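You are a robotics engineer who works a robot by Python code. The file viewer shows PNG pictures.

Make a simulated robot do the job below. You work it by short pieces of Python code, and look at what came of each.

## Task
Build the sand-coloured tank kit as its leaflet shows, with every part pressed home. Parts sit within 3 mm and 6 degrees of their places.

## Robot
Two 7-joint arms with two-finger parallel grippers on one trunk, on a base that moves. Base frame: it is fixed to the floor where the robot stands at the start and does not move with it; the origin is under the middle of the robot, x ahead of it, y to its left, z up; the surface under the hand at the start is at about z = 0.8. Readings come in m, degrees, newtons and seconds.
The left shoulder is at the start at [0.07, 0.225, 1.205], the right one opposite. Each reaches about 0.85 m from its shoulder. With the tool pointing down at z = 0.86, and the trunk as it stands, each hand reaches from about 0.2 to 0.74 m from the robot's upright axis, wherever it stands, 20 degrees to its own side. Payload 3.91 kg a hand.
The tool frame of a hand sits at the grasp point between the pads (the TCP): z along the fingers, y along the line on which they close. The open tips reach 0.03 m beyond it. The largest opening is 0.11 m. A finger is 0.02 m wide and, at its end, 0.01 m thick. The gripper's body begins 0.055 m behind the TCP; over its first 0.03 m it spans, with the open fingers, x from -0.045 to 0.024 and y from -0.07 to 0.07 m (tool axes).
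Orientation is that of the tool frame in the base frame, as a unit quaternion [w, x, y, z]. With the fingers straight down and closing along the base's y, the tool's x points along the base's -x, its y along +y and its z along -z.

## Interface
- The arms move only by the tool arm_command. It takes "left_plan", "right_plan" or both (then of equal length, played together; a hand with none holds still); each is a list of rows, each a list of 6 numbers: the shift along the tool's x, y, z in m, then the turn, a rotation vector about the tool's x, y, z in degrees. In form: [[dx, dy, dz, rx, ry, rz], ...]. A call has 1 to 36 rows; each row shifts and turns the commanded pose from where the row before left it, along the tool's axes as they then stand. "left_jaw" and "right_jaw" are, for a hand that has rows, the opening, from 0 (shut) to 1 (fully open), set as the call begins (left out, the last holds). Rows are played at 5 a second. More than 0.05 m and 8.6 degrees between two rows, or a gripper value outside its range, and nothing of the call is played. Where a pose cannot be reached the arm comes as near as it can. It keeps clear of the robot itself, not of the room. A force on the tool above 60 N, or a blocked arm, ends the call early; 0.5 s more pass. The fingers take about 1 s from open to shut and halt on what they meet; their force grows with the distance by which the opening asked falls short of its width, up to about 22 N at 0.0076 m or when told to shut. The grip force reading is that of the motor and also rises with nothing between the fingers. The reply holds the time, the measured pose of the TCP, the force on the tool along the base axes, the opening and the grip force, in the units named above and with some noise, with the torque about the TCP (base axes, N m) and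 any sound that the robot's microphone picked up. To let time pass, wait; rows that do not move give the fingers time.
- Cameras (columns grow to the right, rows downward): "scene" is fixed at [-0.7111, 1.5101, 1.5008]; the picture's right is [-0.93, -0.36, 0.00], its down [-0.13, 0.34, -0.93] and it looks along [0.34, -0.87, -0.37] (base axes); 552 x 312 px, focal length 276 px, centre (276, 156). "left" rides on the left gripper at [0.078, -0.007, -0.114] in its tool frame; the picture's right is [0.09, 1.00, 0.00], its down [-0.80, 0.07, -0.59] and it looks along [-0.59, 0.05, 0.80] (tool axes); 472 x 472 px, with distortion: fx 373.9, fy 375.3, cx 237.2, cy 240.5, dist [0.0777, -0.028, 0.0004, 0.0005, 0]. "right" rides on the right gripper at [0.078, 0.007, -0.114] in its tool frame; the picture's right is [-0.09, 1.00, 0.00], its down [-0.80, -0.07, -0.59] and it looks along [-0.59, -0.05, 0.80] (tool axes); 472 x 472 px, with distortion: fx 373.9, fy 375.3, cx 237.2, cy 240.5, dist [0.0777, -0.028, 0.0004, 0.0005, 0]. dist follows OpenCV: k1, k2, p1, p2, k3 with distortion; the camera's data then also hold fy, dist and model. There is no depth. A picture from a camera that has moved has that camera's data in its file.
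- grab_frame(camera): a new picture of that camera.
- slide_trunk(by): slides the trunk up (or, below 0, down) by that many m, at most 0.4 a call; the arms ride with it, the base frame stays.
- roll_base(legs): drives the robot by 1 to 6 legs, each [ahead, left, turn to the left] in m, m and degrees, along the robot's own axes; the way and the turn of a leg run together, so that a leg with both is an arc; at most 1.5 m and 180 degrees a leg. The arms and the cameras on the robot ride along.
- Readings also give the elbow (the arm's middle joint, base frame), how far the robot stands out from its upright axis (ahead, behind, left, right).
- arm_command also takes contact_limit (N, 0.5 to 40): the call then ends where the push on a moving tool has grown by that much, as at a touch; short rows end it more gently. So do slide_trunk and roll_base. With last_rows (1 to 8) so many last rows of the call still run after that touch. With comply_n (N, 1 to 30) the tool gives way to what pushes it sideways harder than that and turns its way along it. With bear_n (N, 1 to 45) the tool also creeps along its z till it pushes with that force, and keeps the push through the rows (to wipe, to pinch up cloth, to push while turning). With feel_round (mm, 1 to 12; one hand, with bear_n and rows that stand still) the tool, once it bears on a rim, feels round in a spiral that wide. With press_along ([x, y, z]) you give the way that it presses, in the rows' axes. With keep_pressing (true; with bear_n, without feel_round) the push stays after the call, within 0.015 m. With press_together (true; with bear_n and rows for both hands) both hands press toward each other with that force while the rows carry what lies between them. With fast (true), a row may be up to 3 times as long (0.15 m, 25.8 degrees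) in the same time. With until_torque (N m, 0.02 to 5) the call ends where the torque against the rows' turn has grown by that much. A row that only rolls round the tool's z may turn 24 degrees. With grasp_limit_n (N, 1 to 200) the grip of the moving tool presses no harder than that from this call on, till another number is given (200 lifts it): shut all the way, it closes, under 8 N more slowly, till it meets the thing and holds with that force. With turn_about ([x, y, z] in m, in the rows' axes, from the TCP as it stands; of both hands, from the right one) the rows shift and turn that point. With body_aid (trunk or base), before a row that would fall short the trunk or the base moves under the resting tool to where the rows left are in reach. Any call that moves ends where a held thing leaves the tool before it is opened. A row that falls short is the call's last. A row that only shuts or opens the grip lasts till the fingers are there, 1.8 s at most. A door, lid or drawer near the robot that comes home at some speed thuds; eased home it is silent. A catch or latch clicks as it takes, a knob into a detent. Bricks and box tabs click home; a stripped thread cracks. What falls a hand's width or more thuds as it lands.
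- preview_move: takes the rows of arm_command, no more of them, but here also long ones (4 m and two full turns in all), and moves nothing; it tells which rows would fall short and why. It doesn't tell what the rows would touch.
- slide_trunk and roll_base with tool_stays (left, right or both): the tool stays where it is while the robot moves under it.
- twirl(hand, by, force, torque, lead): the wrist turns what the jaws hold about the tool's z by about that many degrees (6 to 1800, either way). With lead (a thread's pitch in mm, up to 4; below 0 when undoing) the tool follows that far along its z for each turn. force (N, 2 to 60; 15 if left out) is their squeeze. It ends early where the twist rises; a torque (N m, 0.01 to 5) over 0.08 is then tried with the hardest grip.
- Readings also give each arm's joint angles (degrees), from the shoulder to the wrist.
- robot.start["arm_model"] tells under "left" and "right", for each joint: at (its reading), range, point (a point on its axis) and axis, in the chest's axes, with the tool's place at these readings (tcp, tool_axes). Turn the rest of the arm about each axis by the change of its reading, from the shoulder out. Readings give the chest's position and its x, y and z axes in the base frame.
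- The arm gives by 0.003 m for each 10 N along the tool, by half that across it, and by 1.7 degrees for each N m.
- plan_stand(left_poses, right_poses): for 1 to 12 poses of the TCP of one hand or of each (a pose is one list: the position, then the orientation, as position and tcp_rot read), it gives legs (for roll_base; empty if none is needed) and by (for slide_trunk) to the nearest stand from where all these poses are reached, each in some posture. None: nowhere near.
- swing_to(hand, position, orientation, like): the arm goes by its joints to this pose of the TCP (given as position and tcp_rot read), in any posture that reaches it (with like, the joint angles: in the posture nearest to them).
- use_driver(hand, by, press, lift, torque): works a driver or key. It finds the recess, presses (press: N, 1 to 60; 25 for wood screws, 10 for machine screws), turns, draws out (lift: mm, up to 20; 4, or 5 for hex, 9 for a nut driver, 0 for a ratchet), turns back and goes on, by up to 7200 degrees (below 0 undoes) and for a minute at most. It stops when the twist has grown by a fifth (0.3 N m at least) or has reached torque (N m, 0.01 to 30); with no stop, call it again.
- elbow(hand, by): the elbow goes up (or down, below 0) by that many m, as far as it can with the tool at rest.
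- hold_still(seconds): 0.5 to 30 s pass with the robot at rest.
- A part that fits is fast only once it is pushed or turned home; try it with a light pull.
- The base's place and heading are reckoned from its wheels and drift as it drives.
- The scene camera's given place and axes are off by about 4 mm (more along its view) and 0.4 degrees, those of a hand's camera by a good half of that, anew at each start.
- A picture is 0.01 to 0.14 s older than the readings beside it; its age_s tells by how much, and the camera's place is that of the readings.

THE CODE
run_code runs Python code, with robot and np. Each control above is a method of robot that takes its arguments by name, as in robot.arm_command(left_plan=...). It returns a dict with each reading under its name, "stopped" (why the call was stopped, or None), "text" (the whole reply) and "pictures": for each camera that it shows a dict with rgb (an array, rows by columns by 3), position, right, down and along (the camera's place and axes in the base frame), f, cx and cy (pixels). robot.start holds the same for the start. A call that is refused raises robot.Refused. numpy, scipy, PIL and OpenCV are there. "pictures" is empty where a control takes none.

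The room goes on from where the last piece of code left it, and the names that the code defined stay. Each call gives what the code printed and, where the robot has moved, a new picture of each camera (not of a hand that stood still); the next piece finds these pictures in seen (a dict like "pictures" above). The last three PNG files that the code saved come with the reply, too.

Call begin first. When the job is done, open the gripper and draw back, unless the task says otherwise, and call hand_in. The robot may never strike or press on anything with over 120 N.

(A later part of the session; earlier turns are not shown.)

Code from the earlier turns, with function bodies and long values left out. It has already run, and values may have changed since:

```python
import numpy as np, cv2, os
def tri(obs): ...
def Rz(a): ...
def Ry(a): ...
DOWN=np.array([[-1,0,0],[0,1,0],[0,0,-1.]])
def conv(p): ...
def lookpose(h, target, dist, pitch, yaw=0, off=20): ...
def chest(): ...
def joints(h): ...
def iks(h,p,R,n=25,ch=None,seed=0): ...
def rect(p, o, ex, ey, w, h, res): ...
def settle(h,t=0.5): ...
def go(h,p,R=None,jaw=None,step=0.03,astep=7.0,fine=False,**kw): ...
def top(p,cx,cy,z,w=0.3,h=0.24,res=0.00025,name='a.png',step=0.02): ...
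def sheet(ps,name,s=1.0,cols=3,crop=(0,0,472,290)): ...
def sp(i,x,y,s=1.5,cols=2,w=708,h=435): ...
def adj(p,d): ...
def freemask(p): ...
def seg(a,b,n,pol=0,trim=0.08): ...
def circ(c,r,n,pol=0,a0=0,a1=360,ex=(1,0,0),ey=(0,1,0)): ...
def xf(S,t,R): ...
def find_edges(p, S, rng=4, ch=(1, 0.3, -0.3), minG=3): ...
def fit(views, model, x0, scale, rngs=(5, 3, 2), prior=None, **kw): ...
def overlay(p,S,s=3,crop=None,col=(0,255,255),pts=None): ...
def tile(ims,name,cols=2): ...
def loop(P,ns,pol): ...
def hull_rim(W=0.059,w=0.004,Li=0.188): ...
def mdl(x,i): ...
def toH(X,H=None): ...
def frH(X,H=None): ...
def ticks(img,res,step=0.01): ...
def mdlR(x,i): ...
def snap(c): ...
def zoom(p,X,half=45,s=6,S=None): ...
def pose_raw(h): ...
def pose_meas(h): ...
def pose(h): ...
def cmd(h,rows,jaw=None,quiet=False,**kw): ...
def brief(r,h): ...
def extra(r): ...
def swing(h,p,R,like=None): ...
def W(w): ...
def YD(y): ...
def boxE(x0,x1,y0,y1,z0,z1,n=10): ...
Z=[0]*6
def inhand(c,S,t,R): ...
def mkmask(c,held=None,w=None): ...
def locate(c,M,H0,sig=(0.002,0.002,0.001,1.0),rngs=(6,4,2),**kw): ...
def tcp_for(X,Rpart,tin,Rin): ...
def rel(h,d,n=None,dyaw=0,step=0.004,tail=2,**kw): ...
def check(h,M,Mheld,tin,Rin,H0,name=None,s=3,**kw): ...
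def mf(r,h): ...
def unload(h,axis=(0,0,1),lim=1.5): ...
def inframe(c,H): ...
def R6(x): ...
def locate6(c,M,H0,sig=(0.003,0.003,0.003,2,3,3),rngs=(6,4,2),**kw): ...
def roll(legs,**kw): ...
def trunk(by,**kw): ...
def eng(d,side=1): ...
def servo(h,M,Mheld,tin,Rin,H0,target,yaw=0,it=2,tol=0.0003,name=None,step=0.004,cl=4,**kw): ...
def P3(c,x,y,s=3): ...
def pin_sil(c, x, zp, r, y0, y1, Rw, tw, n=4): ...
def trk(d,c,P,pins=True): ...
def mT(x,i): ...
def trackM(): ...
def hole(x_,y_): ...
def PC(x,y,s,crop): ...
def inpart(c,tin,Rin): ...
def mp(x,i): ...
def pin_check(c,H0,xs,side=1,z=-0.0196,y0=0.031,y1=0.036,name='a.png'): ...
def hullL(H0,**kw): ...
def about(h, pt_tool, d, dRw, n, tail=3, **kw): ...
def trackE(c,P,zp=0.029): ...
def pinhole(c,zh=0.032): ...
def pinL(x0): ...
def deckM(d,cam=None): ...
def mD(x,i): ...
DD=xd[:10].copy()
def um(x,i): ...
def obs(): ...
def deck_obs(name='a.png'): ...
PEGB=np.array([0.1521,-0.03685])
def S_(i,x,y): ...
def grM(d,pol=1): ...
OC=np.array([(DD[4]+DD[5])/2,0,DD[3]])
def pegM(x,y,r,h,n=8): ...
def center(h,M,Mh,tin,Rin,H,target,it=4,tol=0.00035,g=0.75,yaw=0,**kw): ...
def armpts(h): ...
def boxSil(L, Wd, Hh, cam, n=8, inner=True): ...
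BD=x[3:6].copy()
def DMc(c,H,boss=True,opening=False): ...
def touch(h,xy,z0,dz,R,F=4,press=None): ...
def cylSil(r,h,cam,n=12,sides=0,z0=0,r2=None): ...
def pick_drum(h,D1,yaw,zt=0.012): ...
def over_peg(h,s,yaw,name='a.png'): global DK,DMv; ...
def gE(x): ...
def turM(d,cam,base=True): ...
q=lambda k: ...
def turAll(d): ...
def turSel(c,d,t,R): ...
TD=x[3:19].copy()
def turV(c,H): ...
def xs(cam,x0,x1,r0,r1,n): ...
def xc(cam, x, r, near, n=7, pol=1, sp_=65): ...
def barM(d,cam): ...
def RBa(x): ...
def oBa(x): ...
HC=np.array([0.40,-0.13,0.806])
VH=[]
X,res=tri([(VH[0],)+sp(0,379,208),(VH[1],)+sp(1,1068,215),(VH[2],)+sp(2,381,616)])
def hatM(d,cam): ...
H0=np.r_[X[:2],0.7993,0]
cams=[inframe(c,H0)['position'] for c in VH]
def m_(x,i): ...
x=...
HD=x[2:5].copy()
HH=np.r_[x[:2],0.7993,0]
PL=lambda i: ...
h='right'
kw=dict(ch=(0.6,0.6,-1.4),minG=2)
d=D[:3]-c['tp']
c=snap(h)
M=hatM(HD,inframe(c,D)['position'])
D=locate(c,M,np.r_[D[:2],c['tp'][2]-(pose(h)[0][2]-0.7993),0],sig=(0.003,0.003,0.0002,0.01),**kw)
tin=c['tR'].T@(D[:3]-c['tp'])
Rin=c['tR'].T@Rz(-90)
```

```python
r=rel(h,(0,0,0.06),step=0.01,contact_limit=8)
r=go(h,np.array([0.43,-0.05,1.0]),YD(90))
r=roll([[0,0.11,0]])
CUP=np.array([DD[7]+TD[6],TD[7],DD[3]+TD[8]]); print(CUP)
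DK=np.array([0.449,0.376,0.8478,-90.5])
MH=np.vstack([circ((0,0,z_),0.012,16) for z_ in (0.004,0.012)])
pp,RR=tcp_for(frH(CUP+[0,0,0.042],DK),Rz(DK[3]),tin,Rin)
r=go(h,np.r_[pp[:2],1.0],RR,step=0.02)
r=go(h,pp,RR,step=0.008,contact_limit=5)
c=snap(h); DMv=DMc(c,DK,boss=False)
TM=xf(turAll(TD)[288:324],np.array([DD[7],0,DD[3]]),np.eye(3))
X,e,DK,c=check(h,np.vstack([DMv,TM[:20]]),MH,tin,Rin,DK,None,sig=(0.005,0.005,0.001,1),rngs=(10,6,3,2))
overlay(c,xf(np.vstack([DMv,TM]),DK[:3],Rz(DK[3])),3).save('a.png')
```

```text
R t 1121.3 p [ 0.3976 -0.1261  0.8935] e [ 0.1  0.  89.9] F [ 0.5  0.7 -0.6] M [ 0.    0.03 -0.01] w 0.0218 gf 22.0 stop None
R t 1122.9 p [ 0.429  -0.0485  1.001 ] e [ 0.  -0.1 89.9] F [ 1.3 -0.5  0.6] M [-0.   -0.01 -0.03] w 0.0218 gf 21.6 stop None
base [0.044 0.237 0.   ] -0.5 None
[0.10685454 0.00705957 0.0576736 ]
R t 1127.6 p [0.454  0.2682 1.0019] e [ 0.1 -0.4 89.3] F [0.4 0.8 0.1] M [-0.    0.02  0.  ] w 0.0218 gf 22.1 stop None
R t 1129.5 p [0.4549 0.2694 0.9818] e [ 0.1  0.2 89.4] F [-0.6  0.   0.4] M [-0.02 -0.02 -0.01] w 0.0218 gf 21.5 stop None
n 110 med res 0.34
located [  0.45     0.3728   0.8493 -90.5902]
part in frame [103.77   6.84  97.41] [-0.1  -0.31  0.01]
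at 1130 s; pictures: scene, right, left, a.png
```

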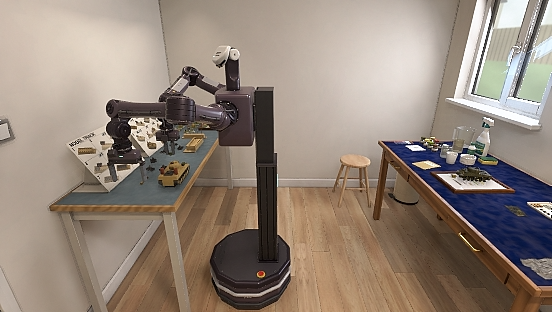

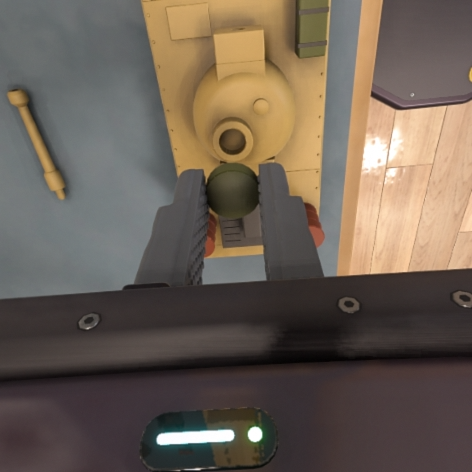

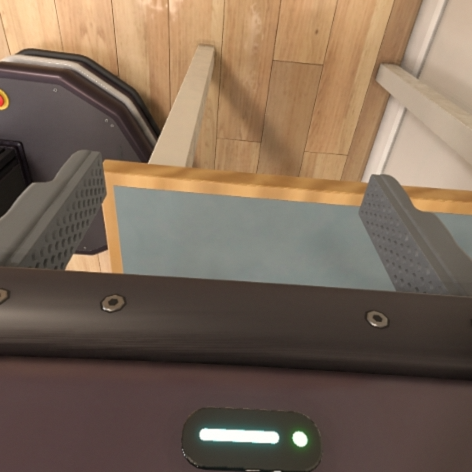

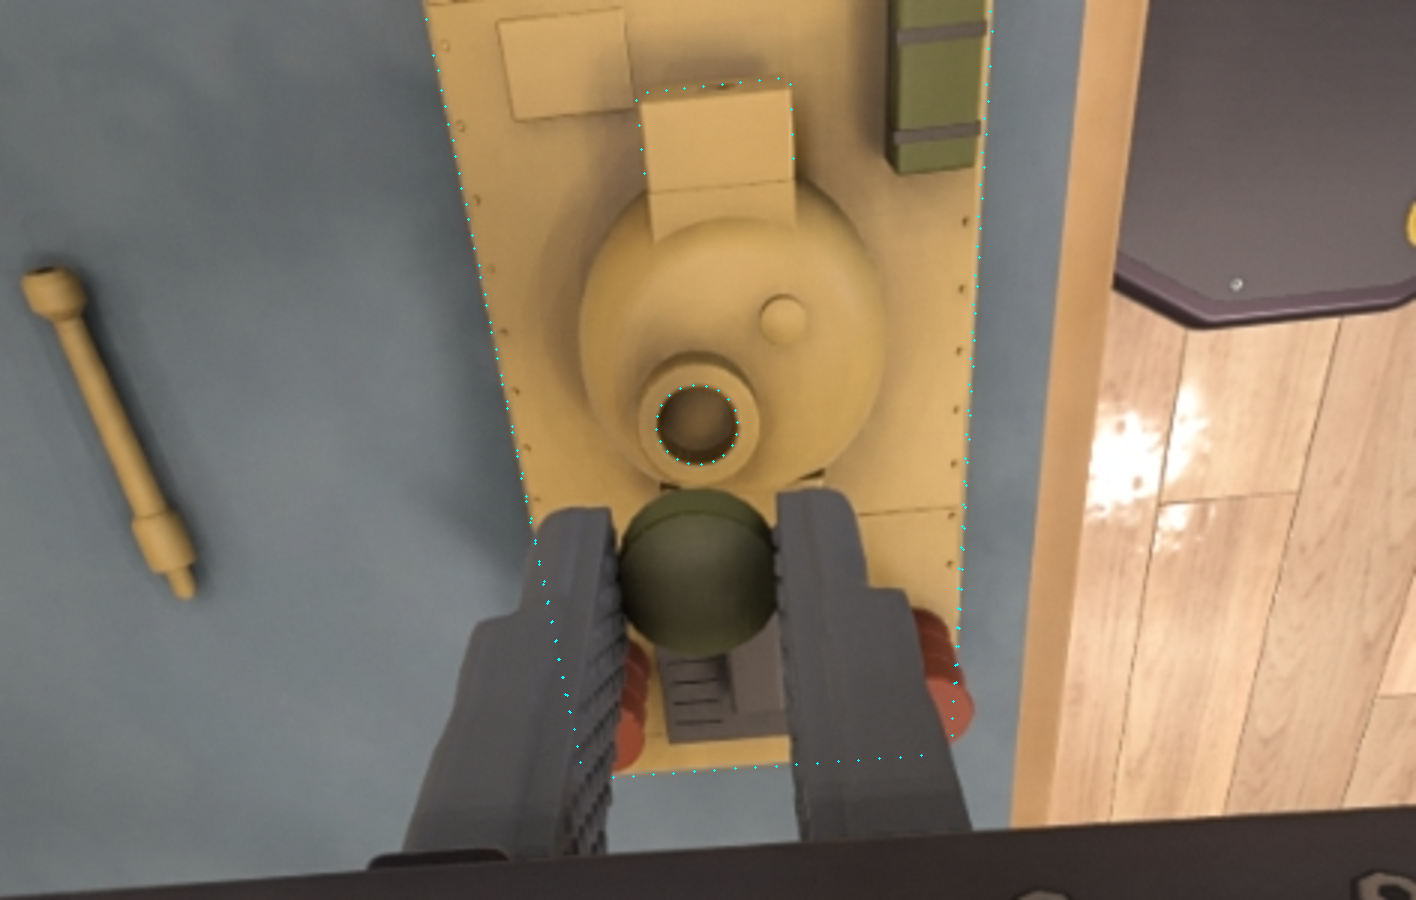

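```python
Ld,Wb,Wt,Hd=DD[:4]
DMt=np.vstack([seg((0,s*Wt/2,Hd),(0.165,s*Wt/2,Hd),30,-s,0.04) for s in (1,)]+[seg((0,-Wb/2,0),(Ld,-Wb/2,0),36,1,0.04),seg((0.0008,Wt/2,Hd),(0.0008,-Wt/2,Hd),30,1)])
DK=locate(c,DMt,DK,sig=(0.003,0.003,0.002,1),rngs=(5,3,2))
def tm(x): return np.vstack([circ((x[0],x[1],CUP[2]),x[2],20,-1),seg((x[3],-0.012,Hd+0.026),(x[3],0.012,Hd+0.026),10,1)])
x=fit(1,lambda x,i:(c,xf(tm(x),DK[:3],Rz(DK[3]))),[CUP[0],CUP[1],0.007,0.154],[.001]*4,(4,3,2)); print(np.round(x*1000,2))
CUP2=np.r_[x[:2],CUP[2]]; DMh=np.vstack([DMt,tm(x)[20:]])
X,e,DK,c=center(h,np.vstack([DMt,tm(x)]),MH,tin,Rin,DK,CUP2+[0,0,0.030],it=1,sig=(0.002,0.002,0.002,1),rngs=(5,3,2))
o1=overlay(c,xf(np.vstack([DMt,tm(x)]),DK[:3],Rz(DK[3])),3,(110,0,360,280))
X,e,DK,c=center(h,DMh,MH,tin,Rin,DK,CUP2+[0,0,0.005],it=4,sig=(0.002,0.002,0.002,1),rngs=(5,3,2))
o2=overlay(c,xf(np.vstack([DMt,tm(x)]),DK[:3],Rz(DK[3])),3,(110,0,360,280)); tile([o1,o2],'a.png',2)
```

```text
n 56 med res 0.05
located [  0.4502   0.372    0.8493 -90.5958]
n 30 med res 0.07
[105.97   6.8    7.04 153.26]
n 86 med res 0.05
located [  0.4503   0.372    0.8493 -90.6028]
part in frame [103.     6.62  97.47] [-0.1  -0.31  0.02]
R t 1131.1 p [0.4569 0.2666 0.9712] e [ 0.2  0.2 89.3] F [ 0.8 -1.2 -0.3] M [-0.03 -0.01  0.  ] w 0.0218 gf 21.7 stop None
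n 77 med res 0.14
located [  0.4517   0.3735   0.8499 -90.7087]
part in frame [106.29   7.19  86.68] [-0.15 -0.21  0.1 ]
n 65 med res 0.12
located [  0.4517   0.3736   0.8499 -90.703 ]
part in frame [106.32   7.21  86.69] [-0.15 -0.21  0.09]
R t 1133.7 p [0.4569 0.2667 0.9472] e [ 0.1  0.3 89.4] F [-0.5  0.5 -0.2] M [0.04 0.01 0.01] w 0.0218 gf 22.2 stop None
n 50 med res 0.1
located [  0.4515   0.373    0.8486 -90.6156]
part in frame [106.63   7.47  64.45] [-0.09 -0.27  0.08]
R t 1134.7 p [0.4562 0.2668 0.9454] e [ 0.1  0.3 89.4] F [ 0.2 -1.1 -0.3] M [-0.04  0.01  0.03] w 0.0218 gf 21.9 stop None
n 49 med res 0.06
located [  0.4496   0.3728   0.8475 -90.5421]
part in frame [106.67   7.67  63.13] [-0.09 -0.24 -0.03]
R t 1135.7 p [0.4553 0.2674 0.9456] e [ 0.2  0.3 89.4] F [-0.7  0.2 -0.3] M [0.01 0.01 0.01] w 0.0218 gf 21.7 stop None
n 51 med res 0.06
located [  0.4492   0.3725   0.8477 -90.5368]
part in frame [105.61   6.89  63.07] [-0.19 -0.22  0.12]
R t 1136.7 p [0.4551 0.2672 0.9456] e [ 0.2  0.3 89.4] F [-0.4 -0.7 -0.4] M [-0.03  0.   -0.01] w 0.0218 gf 22.1 stop None
n 51 med res 0.06
located [  0.4491   0.3725   0.8477 -90.53  ]
part in frame [105.66   6.94  63.11] [-0.19 -0.22  0.1 ]
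at 1137 s; pictures: scene, right, a.png
```

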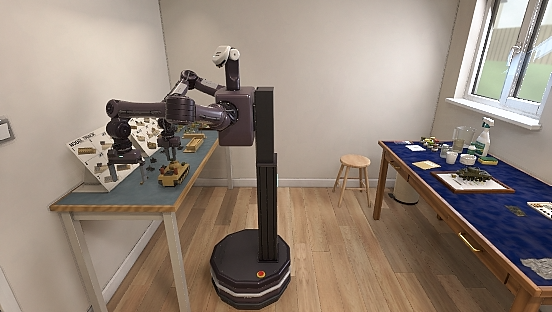

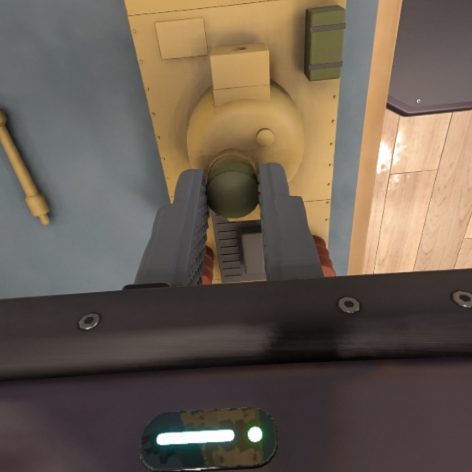

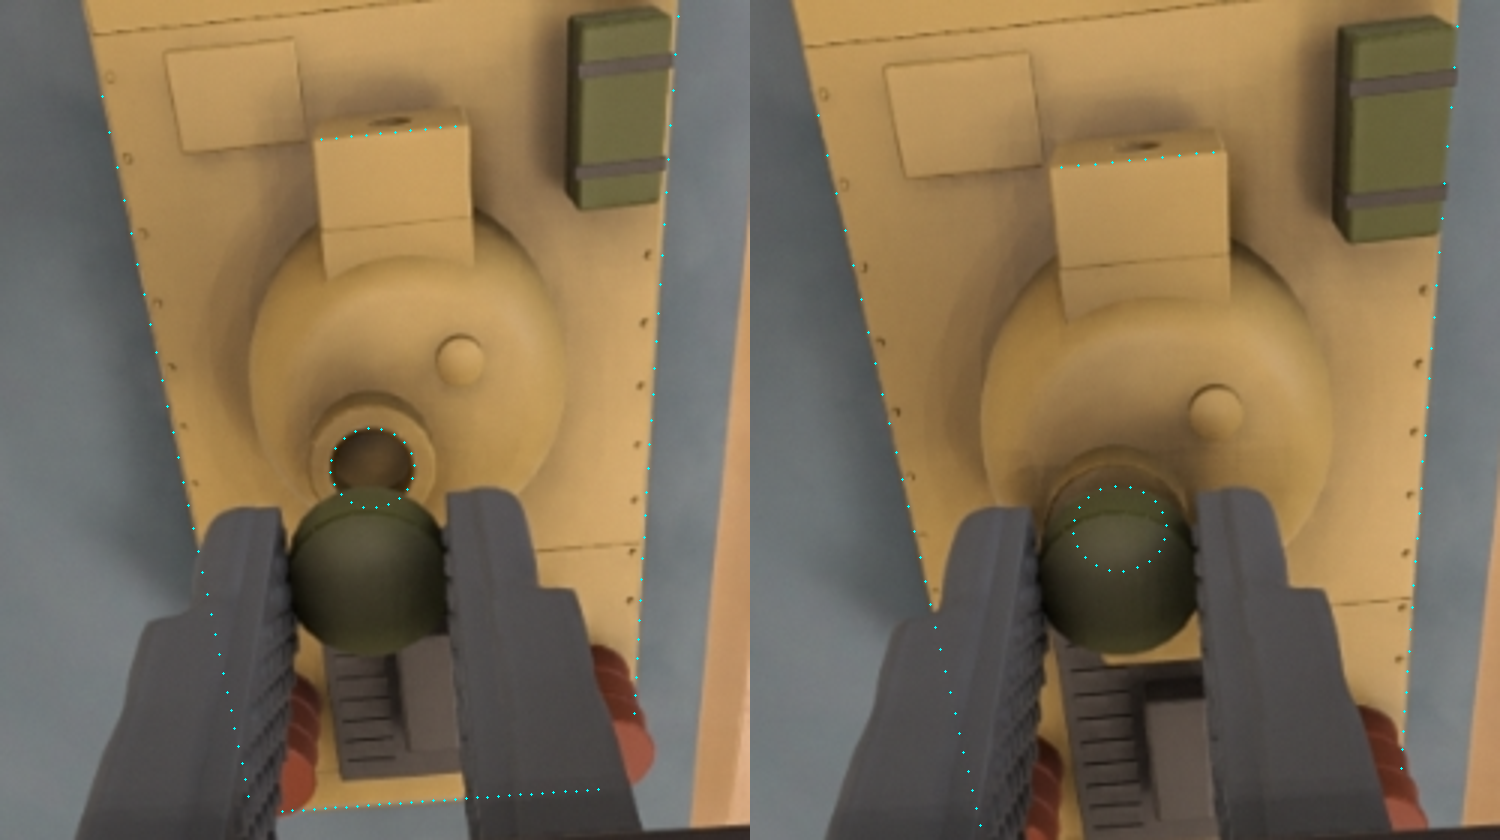

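```python
r=rel(h,(0,0,-0.012),step=0.001,contact_limit=3.5)
X,e,DK,c=check(h,DMh,MH,tin,Rin,DK,None,sig=(0.002,0.002,0.002,1),rngs=(5,3,2))
overlay(c,xf(np.vstack([DMt,tm(x)]),DK[:3],Rz(DK[3])),4,(110,30,360,280)).save('a.png')
```

```text
R t 1139.1 p [0.4553 0.2664 0.9401] e [ 0.1  0.2 89.4] F [-0.4 -0.1  0.6] M [-0.01 -0.03  0.02] w 0.0218 gf 21.7 stop stopped in row 9 (right hand): the force on the tool changed by as much as was asked; the commanded pose now lies on the row's line, as far along as the tool got
   > stopped in row 9 (right hand): the force on the tool changed by as much as was asked; the commanded pose now lies on the row's line, as far along as the tool got
n 46 med res 0.07
located [  0.4502   0.3719   0.848  -90.4107]
part in frame [106.28   6.39  57.37] [-0.11 -0.24 -0.04]
at 1139 s; pictures: scene, right, a.png
```

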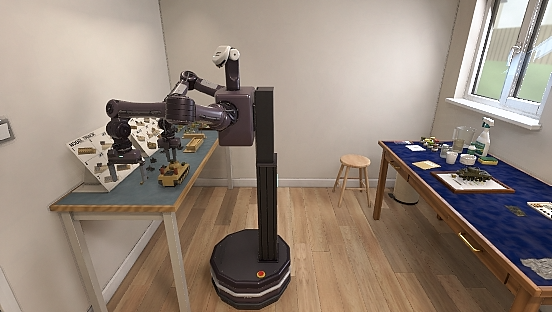

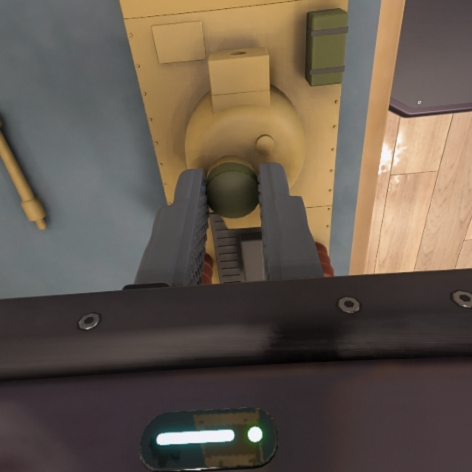

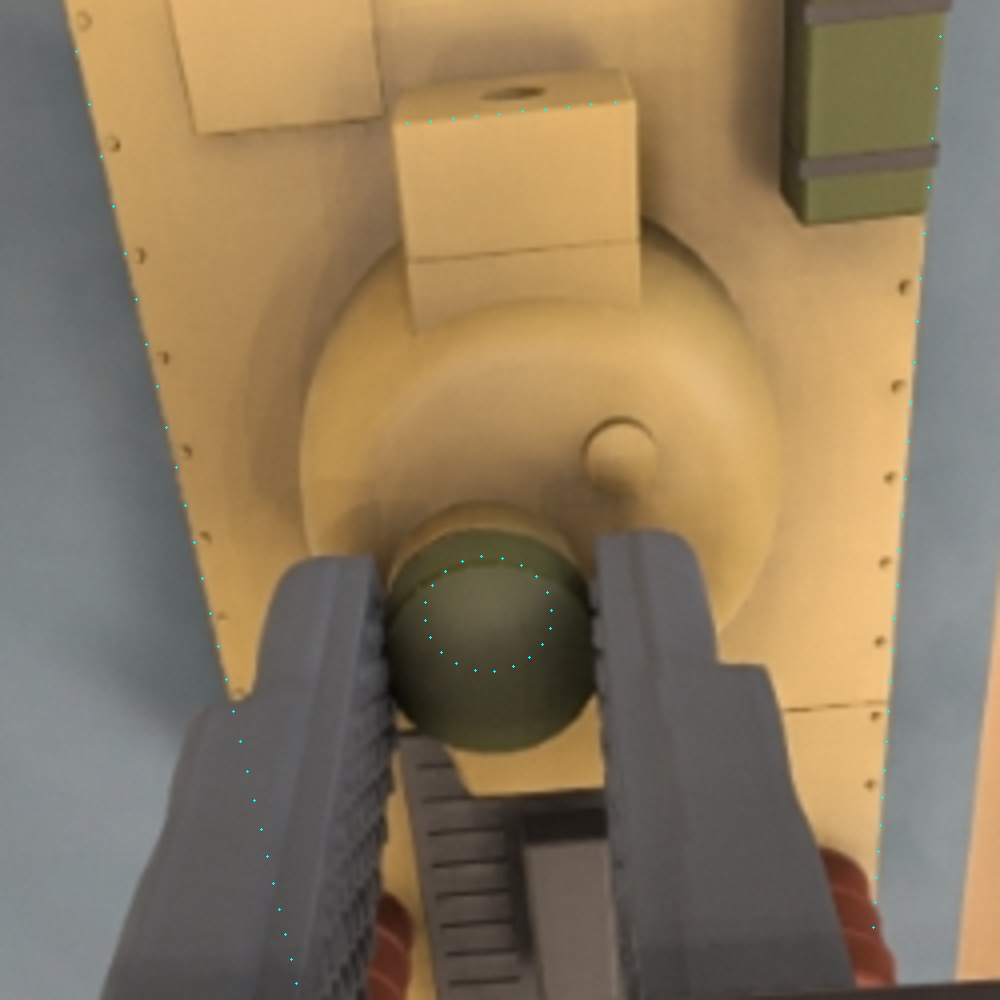

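```python
r=rel(h,(0,0,0.001),tail=3)
X,e,DK,c=center(h,DMh,MH,tin,Rin,DK,np.array([0.1059,0.0069,0.0587]),it=4,tol=0.00025,sig=(0.002,0.002,0.002,1),rngs=(5,3,2))
r=rel(h,(0,0,-0.007),step=0.0007,contact_limit=4)
X,e,DK,c=check(h,DMh,MH,tin,Rin,DK,None,sig=(0.002,0.002,0.002,1),rngs=(5,3,2))
overlay(c,xf(np.vstack([DMt,tm(x)]),DK[:3],Rz(DK[3])),4,(110,30,360,280)).save('a.png')
```

```text
R t 1139.9 p [0.4553 0.2664 0.9409] e [ 0.1  0.3 89.4] F [ 0.1 -0.9  0.1] M [0. 0. 0.] w 0.0218 gf 21.8 stop None
n 49 med res 0.1
located [  0.4504   0.372    0.8482 -90.4992]
part in frame [106.28   6.33  57.62] [-0.11 -0.24  0.04]
R t 1140.9 p [0.4556 0.2669 0.9419] e [ 0.2  0.3 89.4] F [ 0.5  0.  -0.2] M [-0.01  0.   -0.02] w 0.0218 gf 21.4 stop None
n 50 med res 0.09
located [  0.4505   0.3729   0.8477 -90.6561]
part in frame [105.27   6.55  58.9 ] [-0.19 -0.24  0.08]
R t 1141.9 p [0.4557 0.2663 0.9418] e [ 0.2  0.2 89.4] F [0.1 0.4 0. ] M [0.03 0.02 0.  ] w 0.0218 gf 22.1 stop None
n 49 med res 0.1
located [  0.4503   0.3731   0.8482 -90.5718]
part in frame [106.44   6.91  58.57] [-0.2  -0.18  0.07]
R t 1142.9 p [0.4556 0.2665 0.9418] e [ 0.2  0.2 89.4] F [ 0.8 -0.5 -0.6] M [ 0.02  0.02 -0.01] w 0.0218 gf 22.2 stop None
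n 49 med res 0.05
located [  0.4502   0.3731   0.8482 -90.5531]
part in frame [106.46   7.04  58.96] [-0.2  -0.17  0.05]
R t 1143.9 p [0.4555 0.2667 0.9418] e [ 0.2  0.2 89.4] F [0.5 0.2 0.1] M [ 0.01 -0.03  0.05] w 0.0216 gf 21.9 stop None
n 49 med res 0.05
located [  0.4502   0.3731   0.8482 -90.5374]
part in frame [106.49   6.99  58.97] [-0.21 -0.17  0.03]
R t 1146.9 p [0.4556 0.2677 0.9362] e [ 0.1  0.2 89.4] F [0.2 0.  1.1] M [-0.03 -0.02  0.  ] w 0.0216 gf 22.0 stop stopped in row 13 (right hand): the force on the tool changed by as much as was asked; the commanded pose now lies on the row's line, as far along as the tool got
   > stopped in row 13 (right hand): the force on the tool changed by as much as was asked; the commanded pose now lies on the row's line, as far along as the tool got
n 48 med res 0.08
located [  0.4503   0.3723   0.8482 -90.6217]
part in frame [105.08   7.23  53.03] [-0.12 -0.15  0.1 ]
at 1147 s; pictures: scene, right, a.png
```

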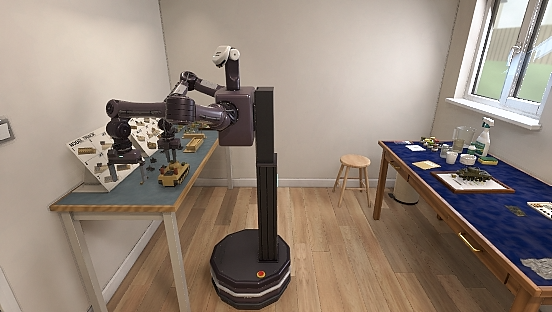

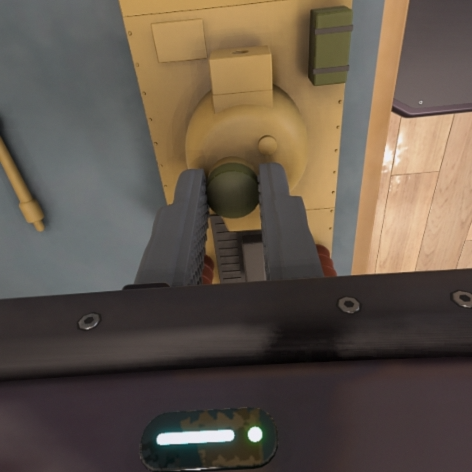

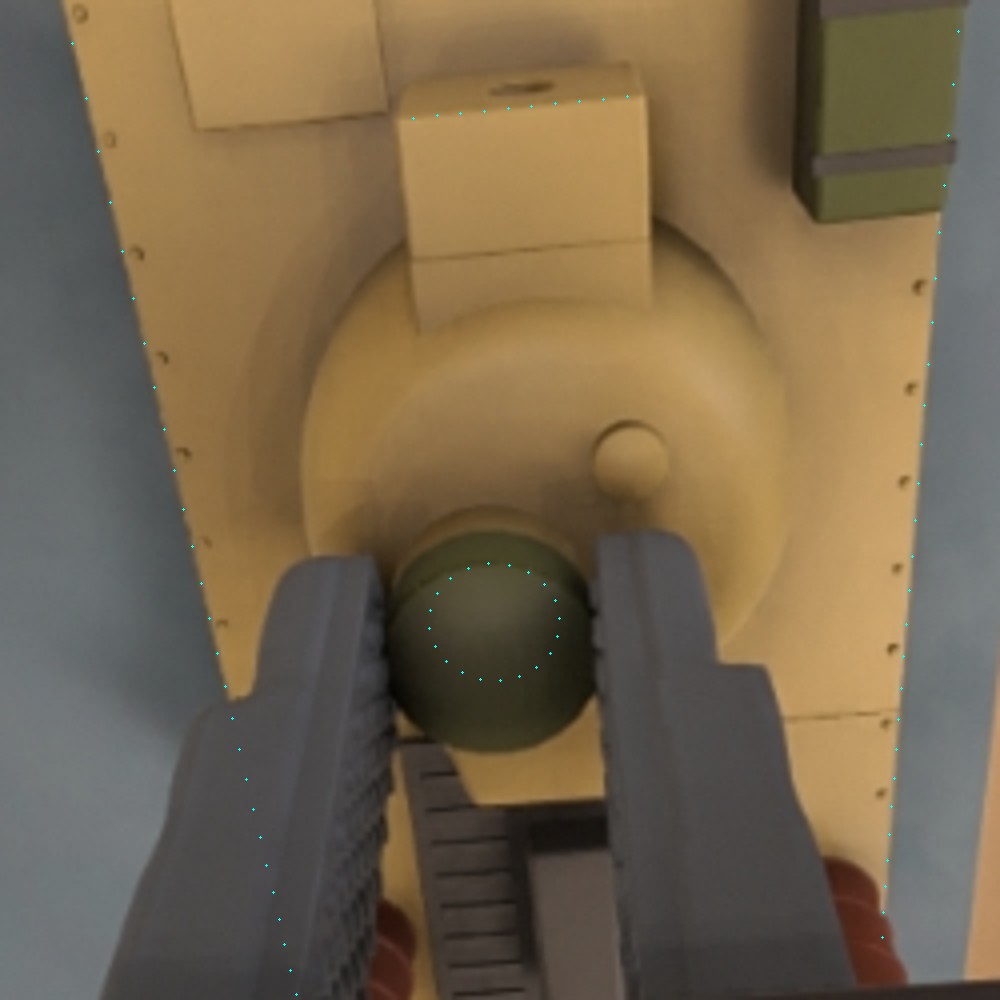

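```python
r=cmd(h,[Z]*10,bear_n=10)
X,e,DK,c=check(h,DMh,MH,tin,Rin,DK,None,sig=(0.002,0.002,0.002,1),rngs=(5,3,2))
r=cmd(h,[Z]*10,bear_n=19)
X,e,DK,c=check(h,DMh,MH,tin,Rin,DK,None,sig=(0.002,0.002,0.002,1),rngs=(5,3,2))
r=unload(h)
X,e,DK,c=check(h,DMh,MH,tin,Rin,DK,None,sig=(0.002,0.002,0.002,1),rngs=(5,3,2))
overlay(c,None,6,(160,110,320,250)).save('a.png')
```

```text
R t 1149.1 p [0.4561 0.2687 0.9358] e [ 0.   0.3 89.4] F [-2.4 -1.9  9.3] M [-0.06 -0.05 -0.02] w 0.0216 gf 21.9 stop None
n 46 med res 0.08
located [  0.4504   0.3735   0.848  -90.5043]
part in frame [104.48   7.48  52.79] [ 0.01 -0.28 -0.01]
R t 1151.3 p [0.4558 0.268  0.9353] e [-0.3  0.3 89.3] F [ 0.1 -2.5 19.2] M [-0.08 -0.18 -0.04] w 0.0216 gf 21.9 stop None
n 48 med res 0.09
located [  0.4512   0.3718   0.848  -90.5114]
part in frame [105.04   7.57  52.4 ] [ 0.34 -0.3  -0.06]
R t 1155.1 p [0.4556 0.2683 0.9371] e [ 0.2  0.2 89.4] F [ 0.8 -0.2  0.8] M [-0.01  0.04  0.  ] w 0.0216 gf 22.4 stop None
n 49 med res 0.07
located [  0.4509   0.3731   0.8491 -90.5642]
part in frame [105.13   7.33  53.41] [-0.16 -0.17  0.06]
at 1155 s; pictures: scene, a.png
```

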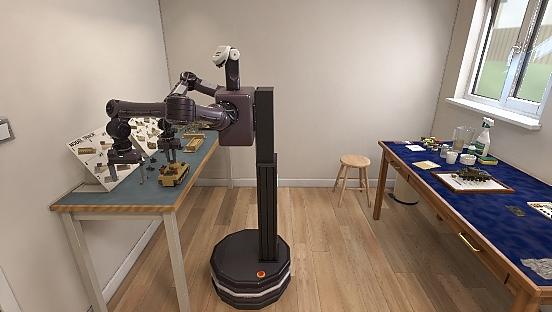

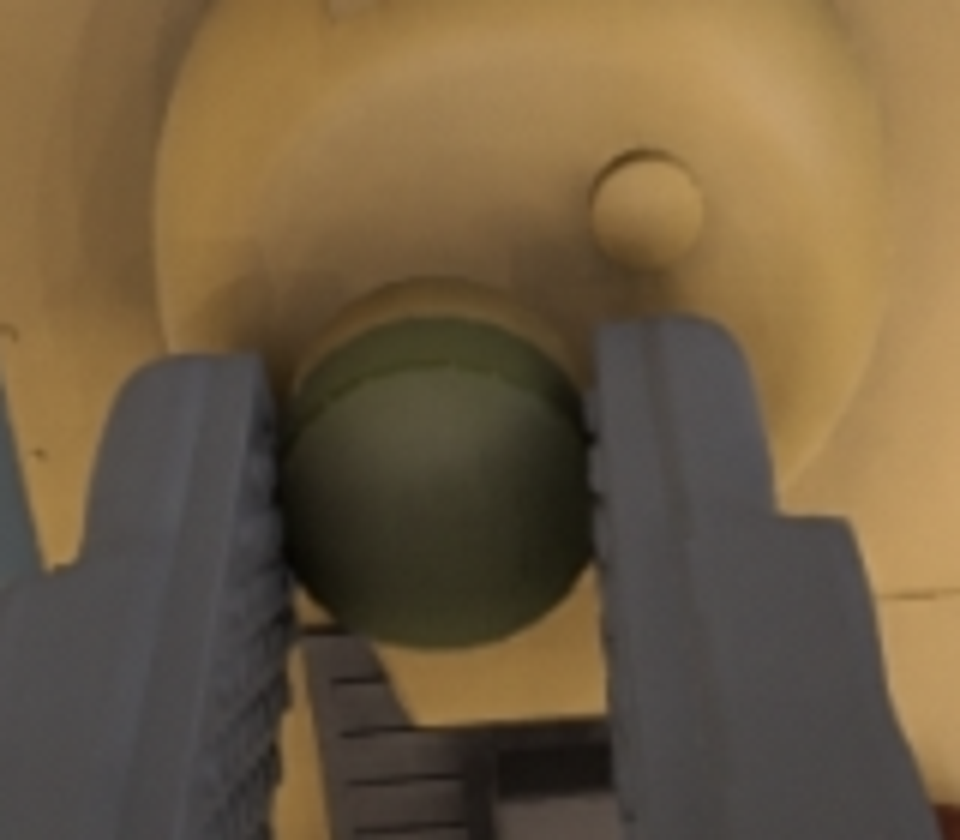

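```python
ph=pose(h)[0].copy()
r=cmd(h,[Z]*5,jaw=W(0.034))
c0=snap(h)
r=rel(h,(0,0,0.022),step=0.005,contact_limit=5)
r=cmd(h,[Z]*5,jaw=0)
r=rel(h,(0,0,-0.008),step=0.003,contact_limit=3)
r=rel(h,(0,0,-0.009),step=0.001,contact_limit=3)
r=cmd(h,[Z]*10,bear_n=8)
r=cmd(h,[Z]*10,bear_n=22)
r=unload(h)
r=rel(h,(0,0,0.04),step=0.008)
r=cmd(h,[Z]*5,jaw=1)
VM=[]
MA=frH((0.154,0,DD[3]+0.02),DK)
for yaw,pitch,dist,off in [(90,42,0.20,24),(65,30,0.20,22)]:
    p,R=lookpose('right',MA,dist,pitch,yaw,off=off); print(np.round(p,3))
    r=go(h,np.r_[p[:2],0.99],R); r=go(h,np.r_[p[:2],max(p[2],0.935)],R,contact_limit=5); VM.append(snap(h))
tile([zoom(c,MA,70,5) for c in VM],'a.png',2)
```

```text
R t 1156.7 p [0.4559 0.2683 0.9368] e [ 0.2  0.3 89.4] F [ 0.3  0.6 -0.1] M [-0.01 -0.02  0.04] w 0.0333 gf 0.0 stop None
R t 1158.3 p [0.4559 0.2684 0.959 ] e [ 0.3  0.2 89.4] F [-0.3  0.  -0.2] M [-0.   -0.01 -0.01] w 0.0333 gf 0.1 stop None
R t 1160.1 p [0.4561 0.2684 0.9589] e [ 0.3  0.3 89.4] F [-0.6 -0.4 -1.1] M [-0.03  0.03 -0.02] w 0.0 gf 16.9 stop None
R t 1161.3 p [0.4564 0.2684 0.9504] e [ 0.2  0.3 89.4] F [ 0.2 -0.2 -0.2] M [-0.04 -0.02  0.01] w 0.0 gf 17.5 stop None
R t 1163.2 p [0.4552 0.2685 0.9464] e [ 0.3  0.4 89.4] F [-0.4 -0.1 -0.6] M [-0.01  0.   -0.02] w 0.0 gf 16.9 stop stopped in row 7 (right hand): the force on the tool changed by as much as was asked; the commanded pose now lies on the row's line, as far along as the tool got
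   > heard: snap
   > stopped in row 7 (right hand): the force on the tool changed by as much as was asked; the commanded pose now lies on the row's line, as far along as the tool got
R t 1165.5 p [0.4554 0.2686 0.9461] e [ 0.2  0.4 89.4] F [-1.7 -1.5  8.7] M [-0.04  0.04  0.  ] w 0.0 gf 17.2 stop None
R t 1167.8 p [0.4556 0.2681 0.9467] e [ 0.1  0.2 89.3] F [-0.4 -1.2 20.6] M [-0.03  0.04  0.01] w 0.0 gf 17.5 stop None
R t 1171.7 p [0.4549 0.268  0.9467] e [ 0.1  0.4 89.4] F [ 0.8 -0.1 -1. ] M [ 0.03 -0.    0.01] w 0.0 gf 17.4 stop None
R t 1173.4 p [0.4559 0.2679 0.9865] e [ 0.1  0.4 89.3] F [0.8 0.  1.5] M [0.   0.   0.01] w 0.0 gf 17.6 stop None
R t 1175.8 p [0.456  0.2679 0.9864] e [ 0.2  0.3 89.4] F [ 0.   0.3 -0.5] M [0.03 0.01 0.  ] w 0.1096 gf 0.1 stop None
[0.456 0.171 0.938]
R t 1177.9 p [0.457  0.1686 0.9904] e [ -0.5 -42.   90.2] F [-0.1  0.4 -0.6] M [-0.02  0.01 -0.05] w 0.1096 gf 0.0 stop None
R t 1180.5 p [0.4551 0.1729 0.9394] e [  0.2 -41.9  89.8] F [-0.3  0.2  0. ] M [0.01 0.01 0.01] w 0.1096 gf 0.0 stop None
[0.442 0.186 0.953]
R t 1181.9 p [0.4426 0.1841 0.9888] e [  0.1 -30.2  64.9] F [-0.5  0.6 -0.1] M [-0.01  0.03  0.01] w 0.1096 gf 0.1 stop None
R t 1184.0 p [0.4411 0.1879 0.9518] e [ -0.1 -29.7  65.2] F [ 1.  -0.2  0.7] M [ 0.01  0.02 -0.02] w 0.1096 gf 0.0 stop None
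at 1184 s; pictures: scene, right, a.png
```

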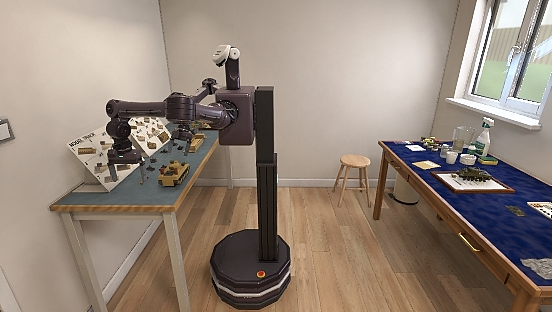

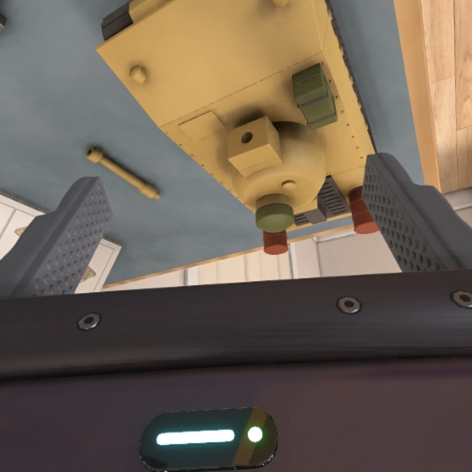

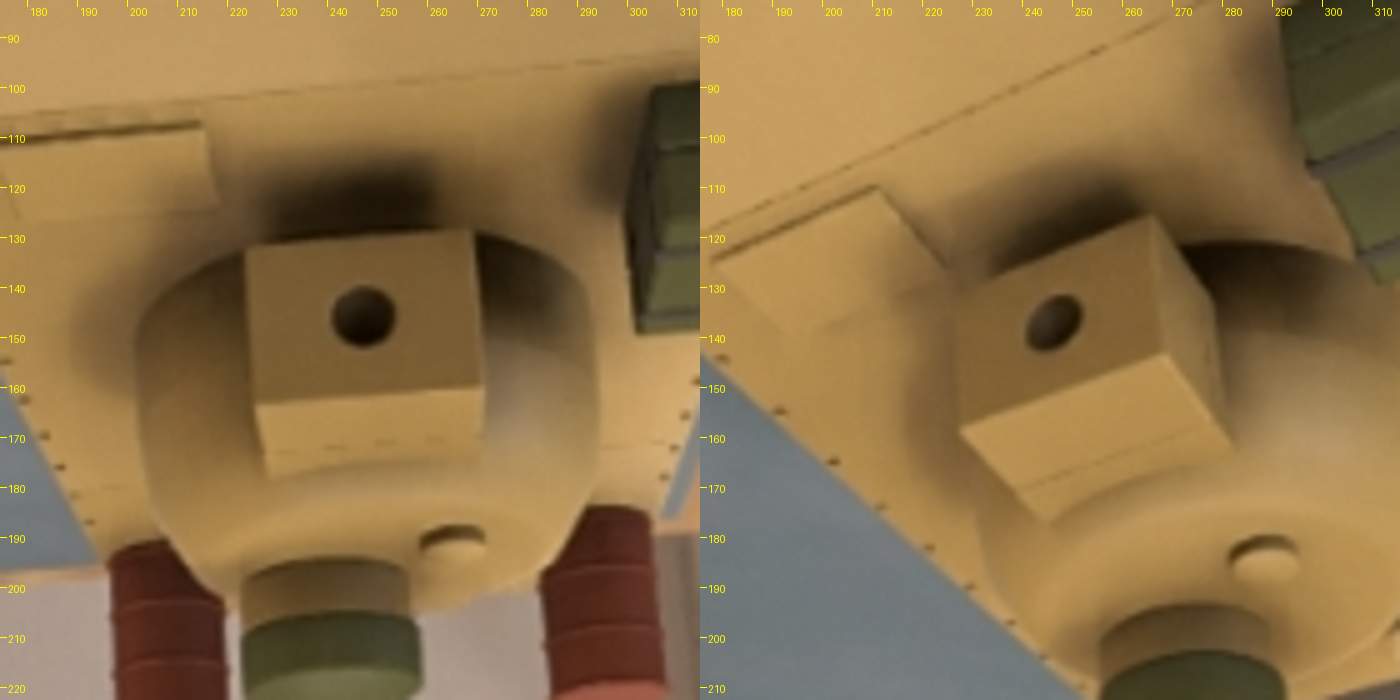

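```python
DKr=DK.copy()
r=go('right',np.array([0.45,0.10,1.0]),Rz(90)@Ry(-15)@DOWN)
r=go('right',np.array([0.47,-0.02,1.0]),Rz(90)@Ry(-15)@DOWN)
h='left'
DK=np.array([0.449,0.373,0.8492,-90.55])
gx=frH(OC,DK)
r=go(h,np.r_[gx[:2],0.99],YD(-90.5),jaw=0)
r=go(h,np.r_[gx[:2],0.945],YD(-90.5),step=0.01,contact_limit=5,fine=True)
c=snap(h); mkmask(c); DMv=DMc(c,DK,boss=False); DK=locate(c,DMv,DK,sig=(0.004,0.004,0.001,1),rngs=(10,6,3,2))
d=OC-toH(c['tp'],DK); print(np.round(d*1000,1))
overlay(c,xf(DMv,DK[:3],Rz(DK[3])),3).save('a.png')
```

```text
R t 1185.6 p [0.4525 0.1007 1.0011] e [  0.2 -15.2  90. ] F [-1.   0.6  0.2] M [-0.   -0.04  0.01] w 0.1096 gf 0.0 stop None
R t 1187.2 p [ 0.4698 -0.0211  0.9993] e [  0.1 -15.1  90. ] F [-0.1  0.3  0.4] M [ 0.01  0.01 -0.03] w 0.1096 gf 0.0 stop None
L t 1190.9 p [0.4474 0.3342 0.9908] e [  0.   -0.  -90.5] F [-0.3  0.2  0.1] M [ 0.   -0.02  0.01] w 0.0001 gf 17.2 stop None
L t 1194.1 p [0.4487 0.3319 0.945 ] e [ -0.   -0.  -90.5] F [ 0.  -0.5 -0.5] M [-0.   -0.01 -0.02] w 0.0001 gf 17.2 stop None
n 55 med res 0.13
located [  0.4479   0.376    0.8497 -90.5135]
[ -3.8  -0.4 -74.8]
at 1194 s; pictures: scene, right, left, a.png
```

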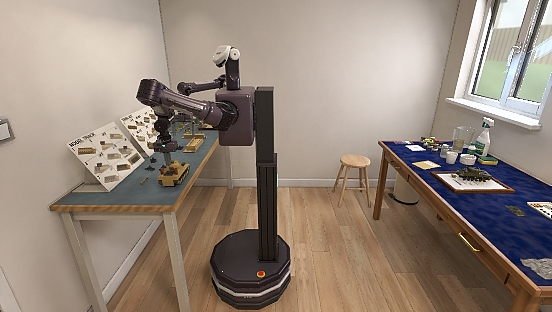

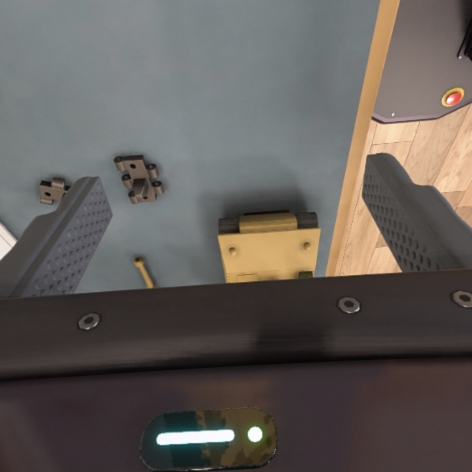

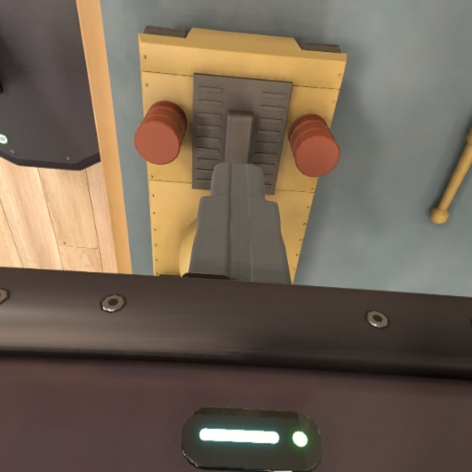

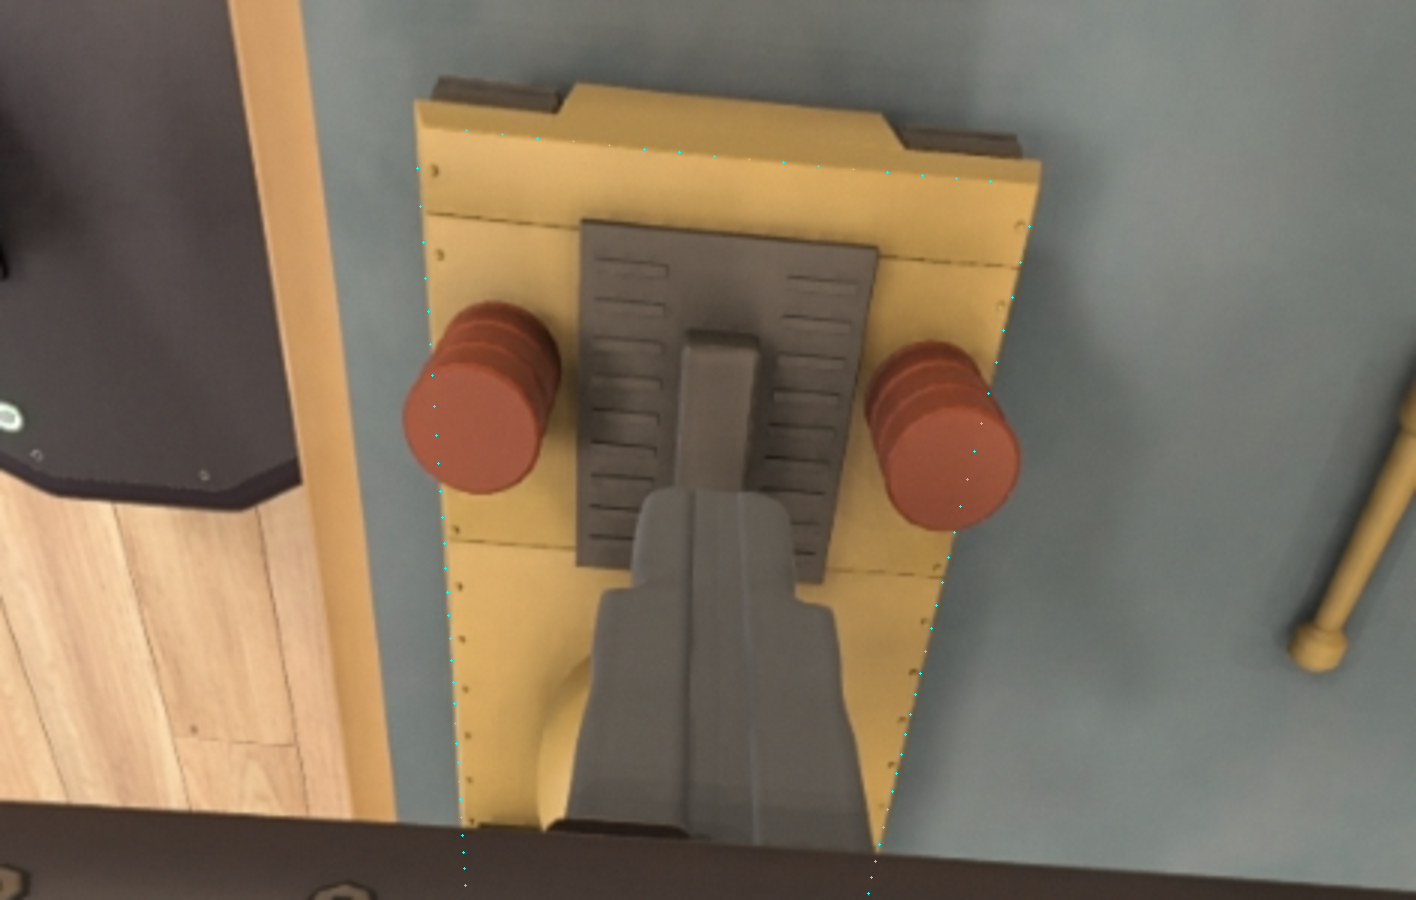

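```python
dd=Rz(DK[3])@d
r=rel(h,(dd[0]+0.0004,dd[1],-0.028),step=0.004,contact_limit=4)
r=rel(h,(0,0,-0.010),step=0.001,contact_limit=3)
r=cmd(h,[Z]*10,bear_n=8)
r=cmd(h,[Z]*12,bear_n=28)
r=unload(h)
zh=pose(h)[0][2]; print(zh)
r=rel(h,(0,0,0.008))
```

```text
L t 1196.3 p [0.4488 0.3357 0.917 ] e [ -0.    0.  -90.5] F [ 0.4  0.5 -0.3] M [-0.05 -0.   -0.01] w 0.0001 gf 17.2 stop None
L t 1198.3 p [0.4488 0.3363 0.9115] e [  0.   -0.  -90.5] F [0.4 0.5 1.8] M [-0.03 -0.02  0.03] w 0.0001 gf 17.4 stop stopped in row 8 (left hand): the force on the tool changed by as much as was asked; the commanded pose now lies on the row's line, as far along as the tool got
   > stopped in row 8 (left hand): the force on the tool changed by as much as was asked; the commanded pose now lies on the row's line, as far along as the tool got
L t 1200.5 p [0.4488 0.3363 0.9113] e [  0.   -0.  -90.5] F [-0.1  1.2  6.5] M [-0.03  0.01 -0.04] w 0.0001 gf 17.4 stop None
L t 1203.1 p [0.4486 0.3345 0.9112] e [  0.1   0.  -90.6] F [-3.9  3.8 26.8] M [ 0.07  0.08 -0.04] w 0.0001 gf 17.7 stop None
L t 1205.3 p [0.4487 0.3343 0.9115] e [ -0.   -0.  -90.5] F [ 0.3 -0.2  1.1] M [ 0.01 -0.03 -0.01] w 0.0001 gf 17.4 stop None
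0.9115448440074994
L t 1206.4 p [0.4488 0.3346 0.9195] e [ -0.    0.  -90.5] F [-0.   0.2  0.4] M [0.   0.   0.03] w 0.0001 gf 18.0 stop None
at 1206 s; pictures: scene, left
```

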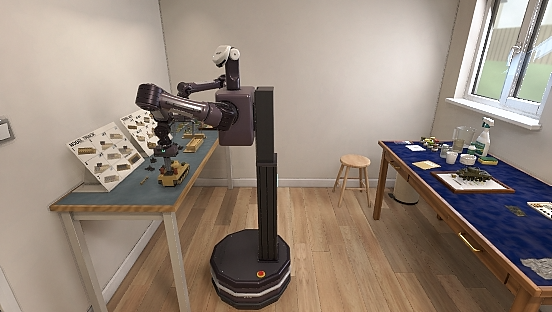

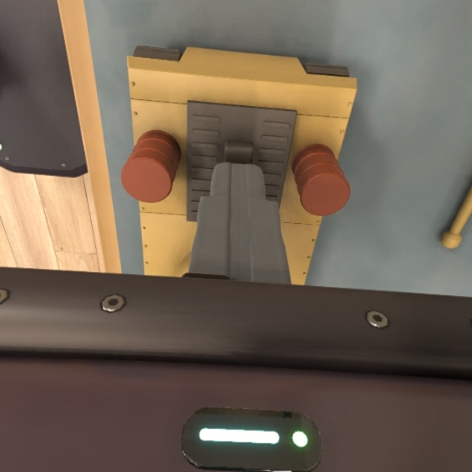

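```python
r=rel(h,(0,0,0.06),step=0.01)
bx=frH(np.r_[PEGB+[0.002,0],0],DK)
r=go(h,np.r_[bx[:2],0.98],YD(-90.5),jaw=W(0.020))
r=go(h,np.r_[bx[:2],0.935],YD(-90.5),step=0.008,contact_limit=4,fine=True)
c=snap(h); mkmask(c)
HBx=np.r_[frH(np.r_[PEGB,DD[3]],DK),DK[3]]
M=boxSil(*BD,inframe(c,HBx)['position']); M[:,6]*=-1
HBx=locate(c,M,HBx,sig=(0.003,0.003,0.0005,0.5),ch=(1,0.3,-0.3),rngs=(6,4,2)); d=toH(c['tp'],HBx); print(np.round(d*1000,2))
overlay(c,xf(M,HBx[:3],Rz(HBx[3])),4,(120,30,400,280)).save('a.png')
```

```text
L t 1208.1 p [0.4494 0.3341 0.9798] e [ -0.   -0.  -90.5] F [-0.8 -0.5 -0.1] M [-0.03 -0.02  0.04] w 0.0001 gf 17.7 stop None
L t 1209.6 p [0.4093 0.225  0.9802] e [ -0.1   0.1 -90.5] F [-0.1 -1.4 -0.3] M [0.   0.   0.01] w 0.0198 gf 0.1 stop None
L t 1212.7 p [0.4098 0.222  0.9349] e [ -0.    0.1 -90.5] F [-0.6 -0.5  0.2] M [ 0.02 -0.02 -0.01] w 0.0198 gf 0.1 stop None
n 51 med res 0.21
located [  0.4117   0.2233   0.8698 -91.3142]
[ 2.21 -1.88 65.47]
at 1213 s; pictures: scene, left, a.png
```

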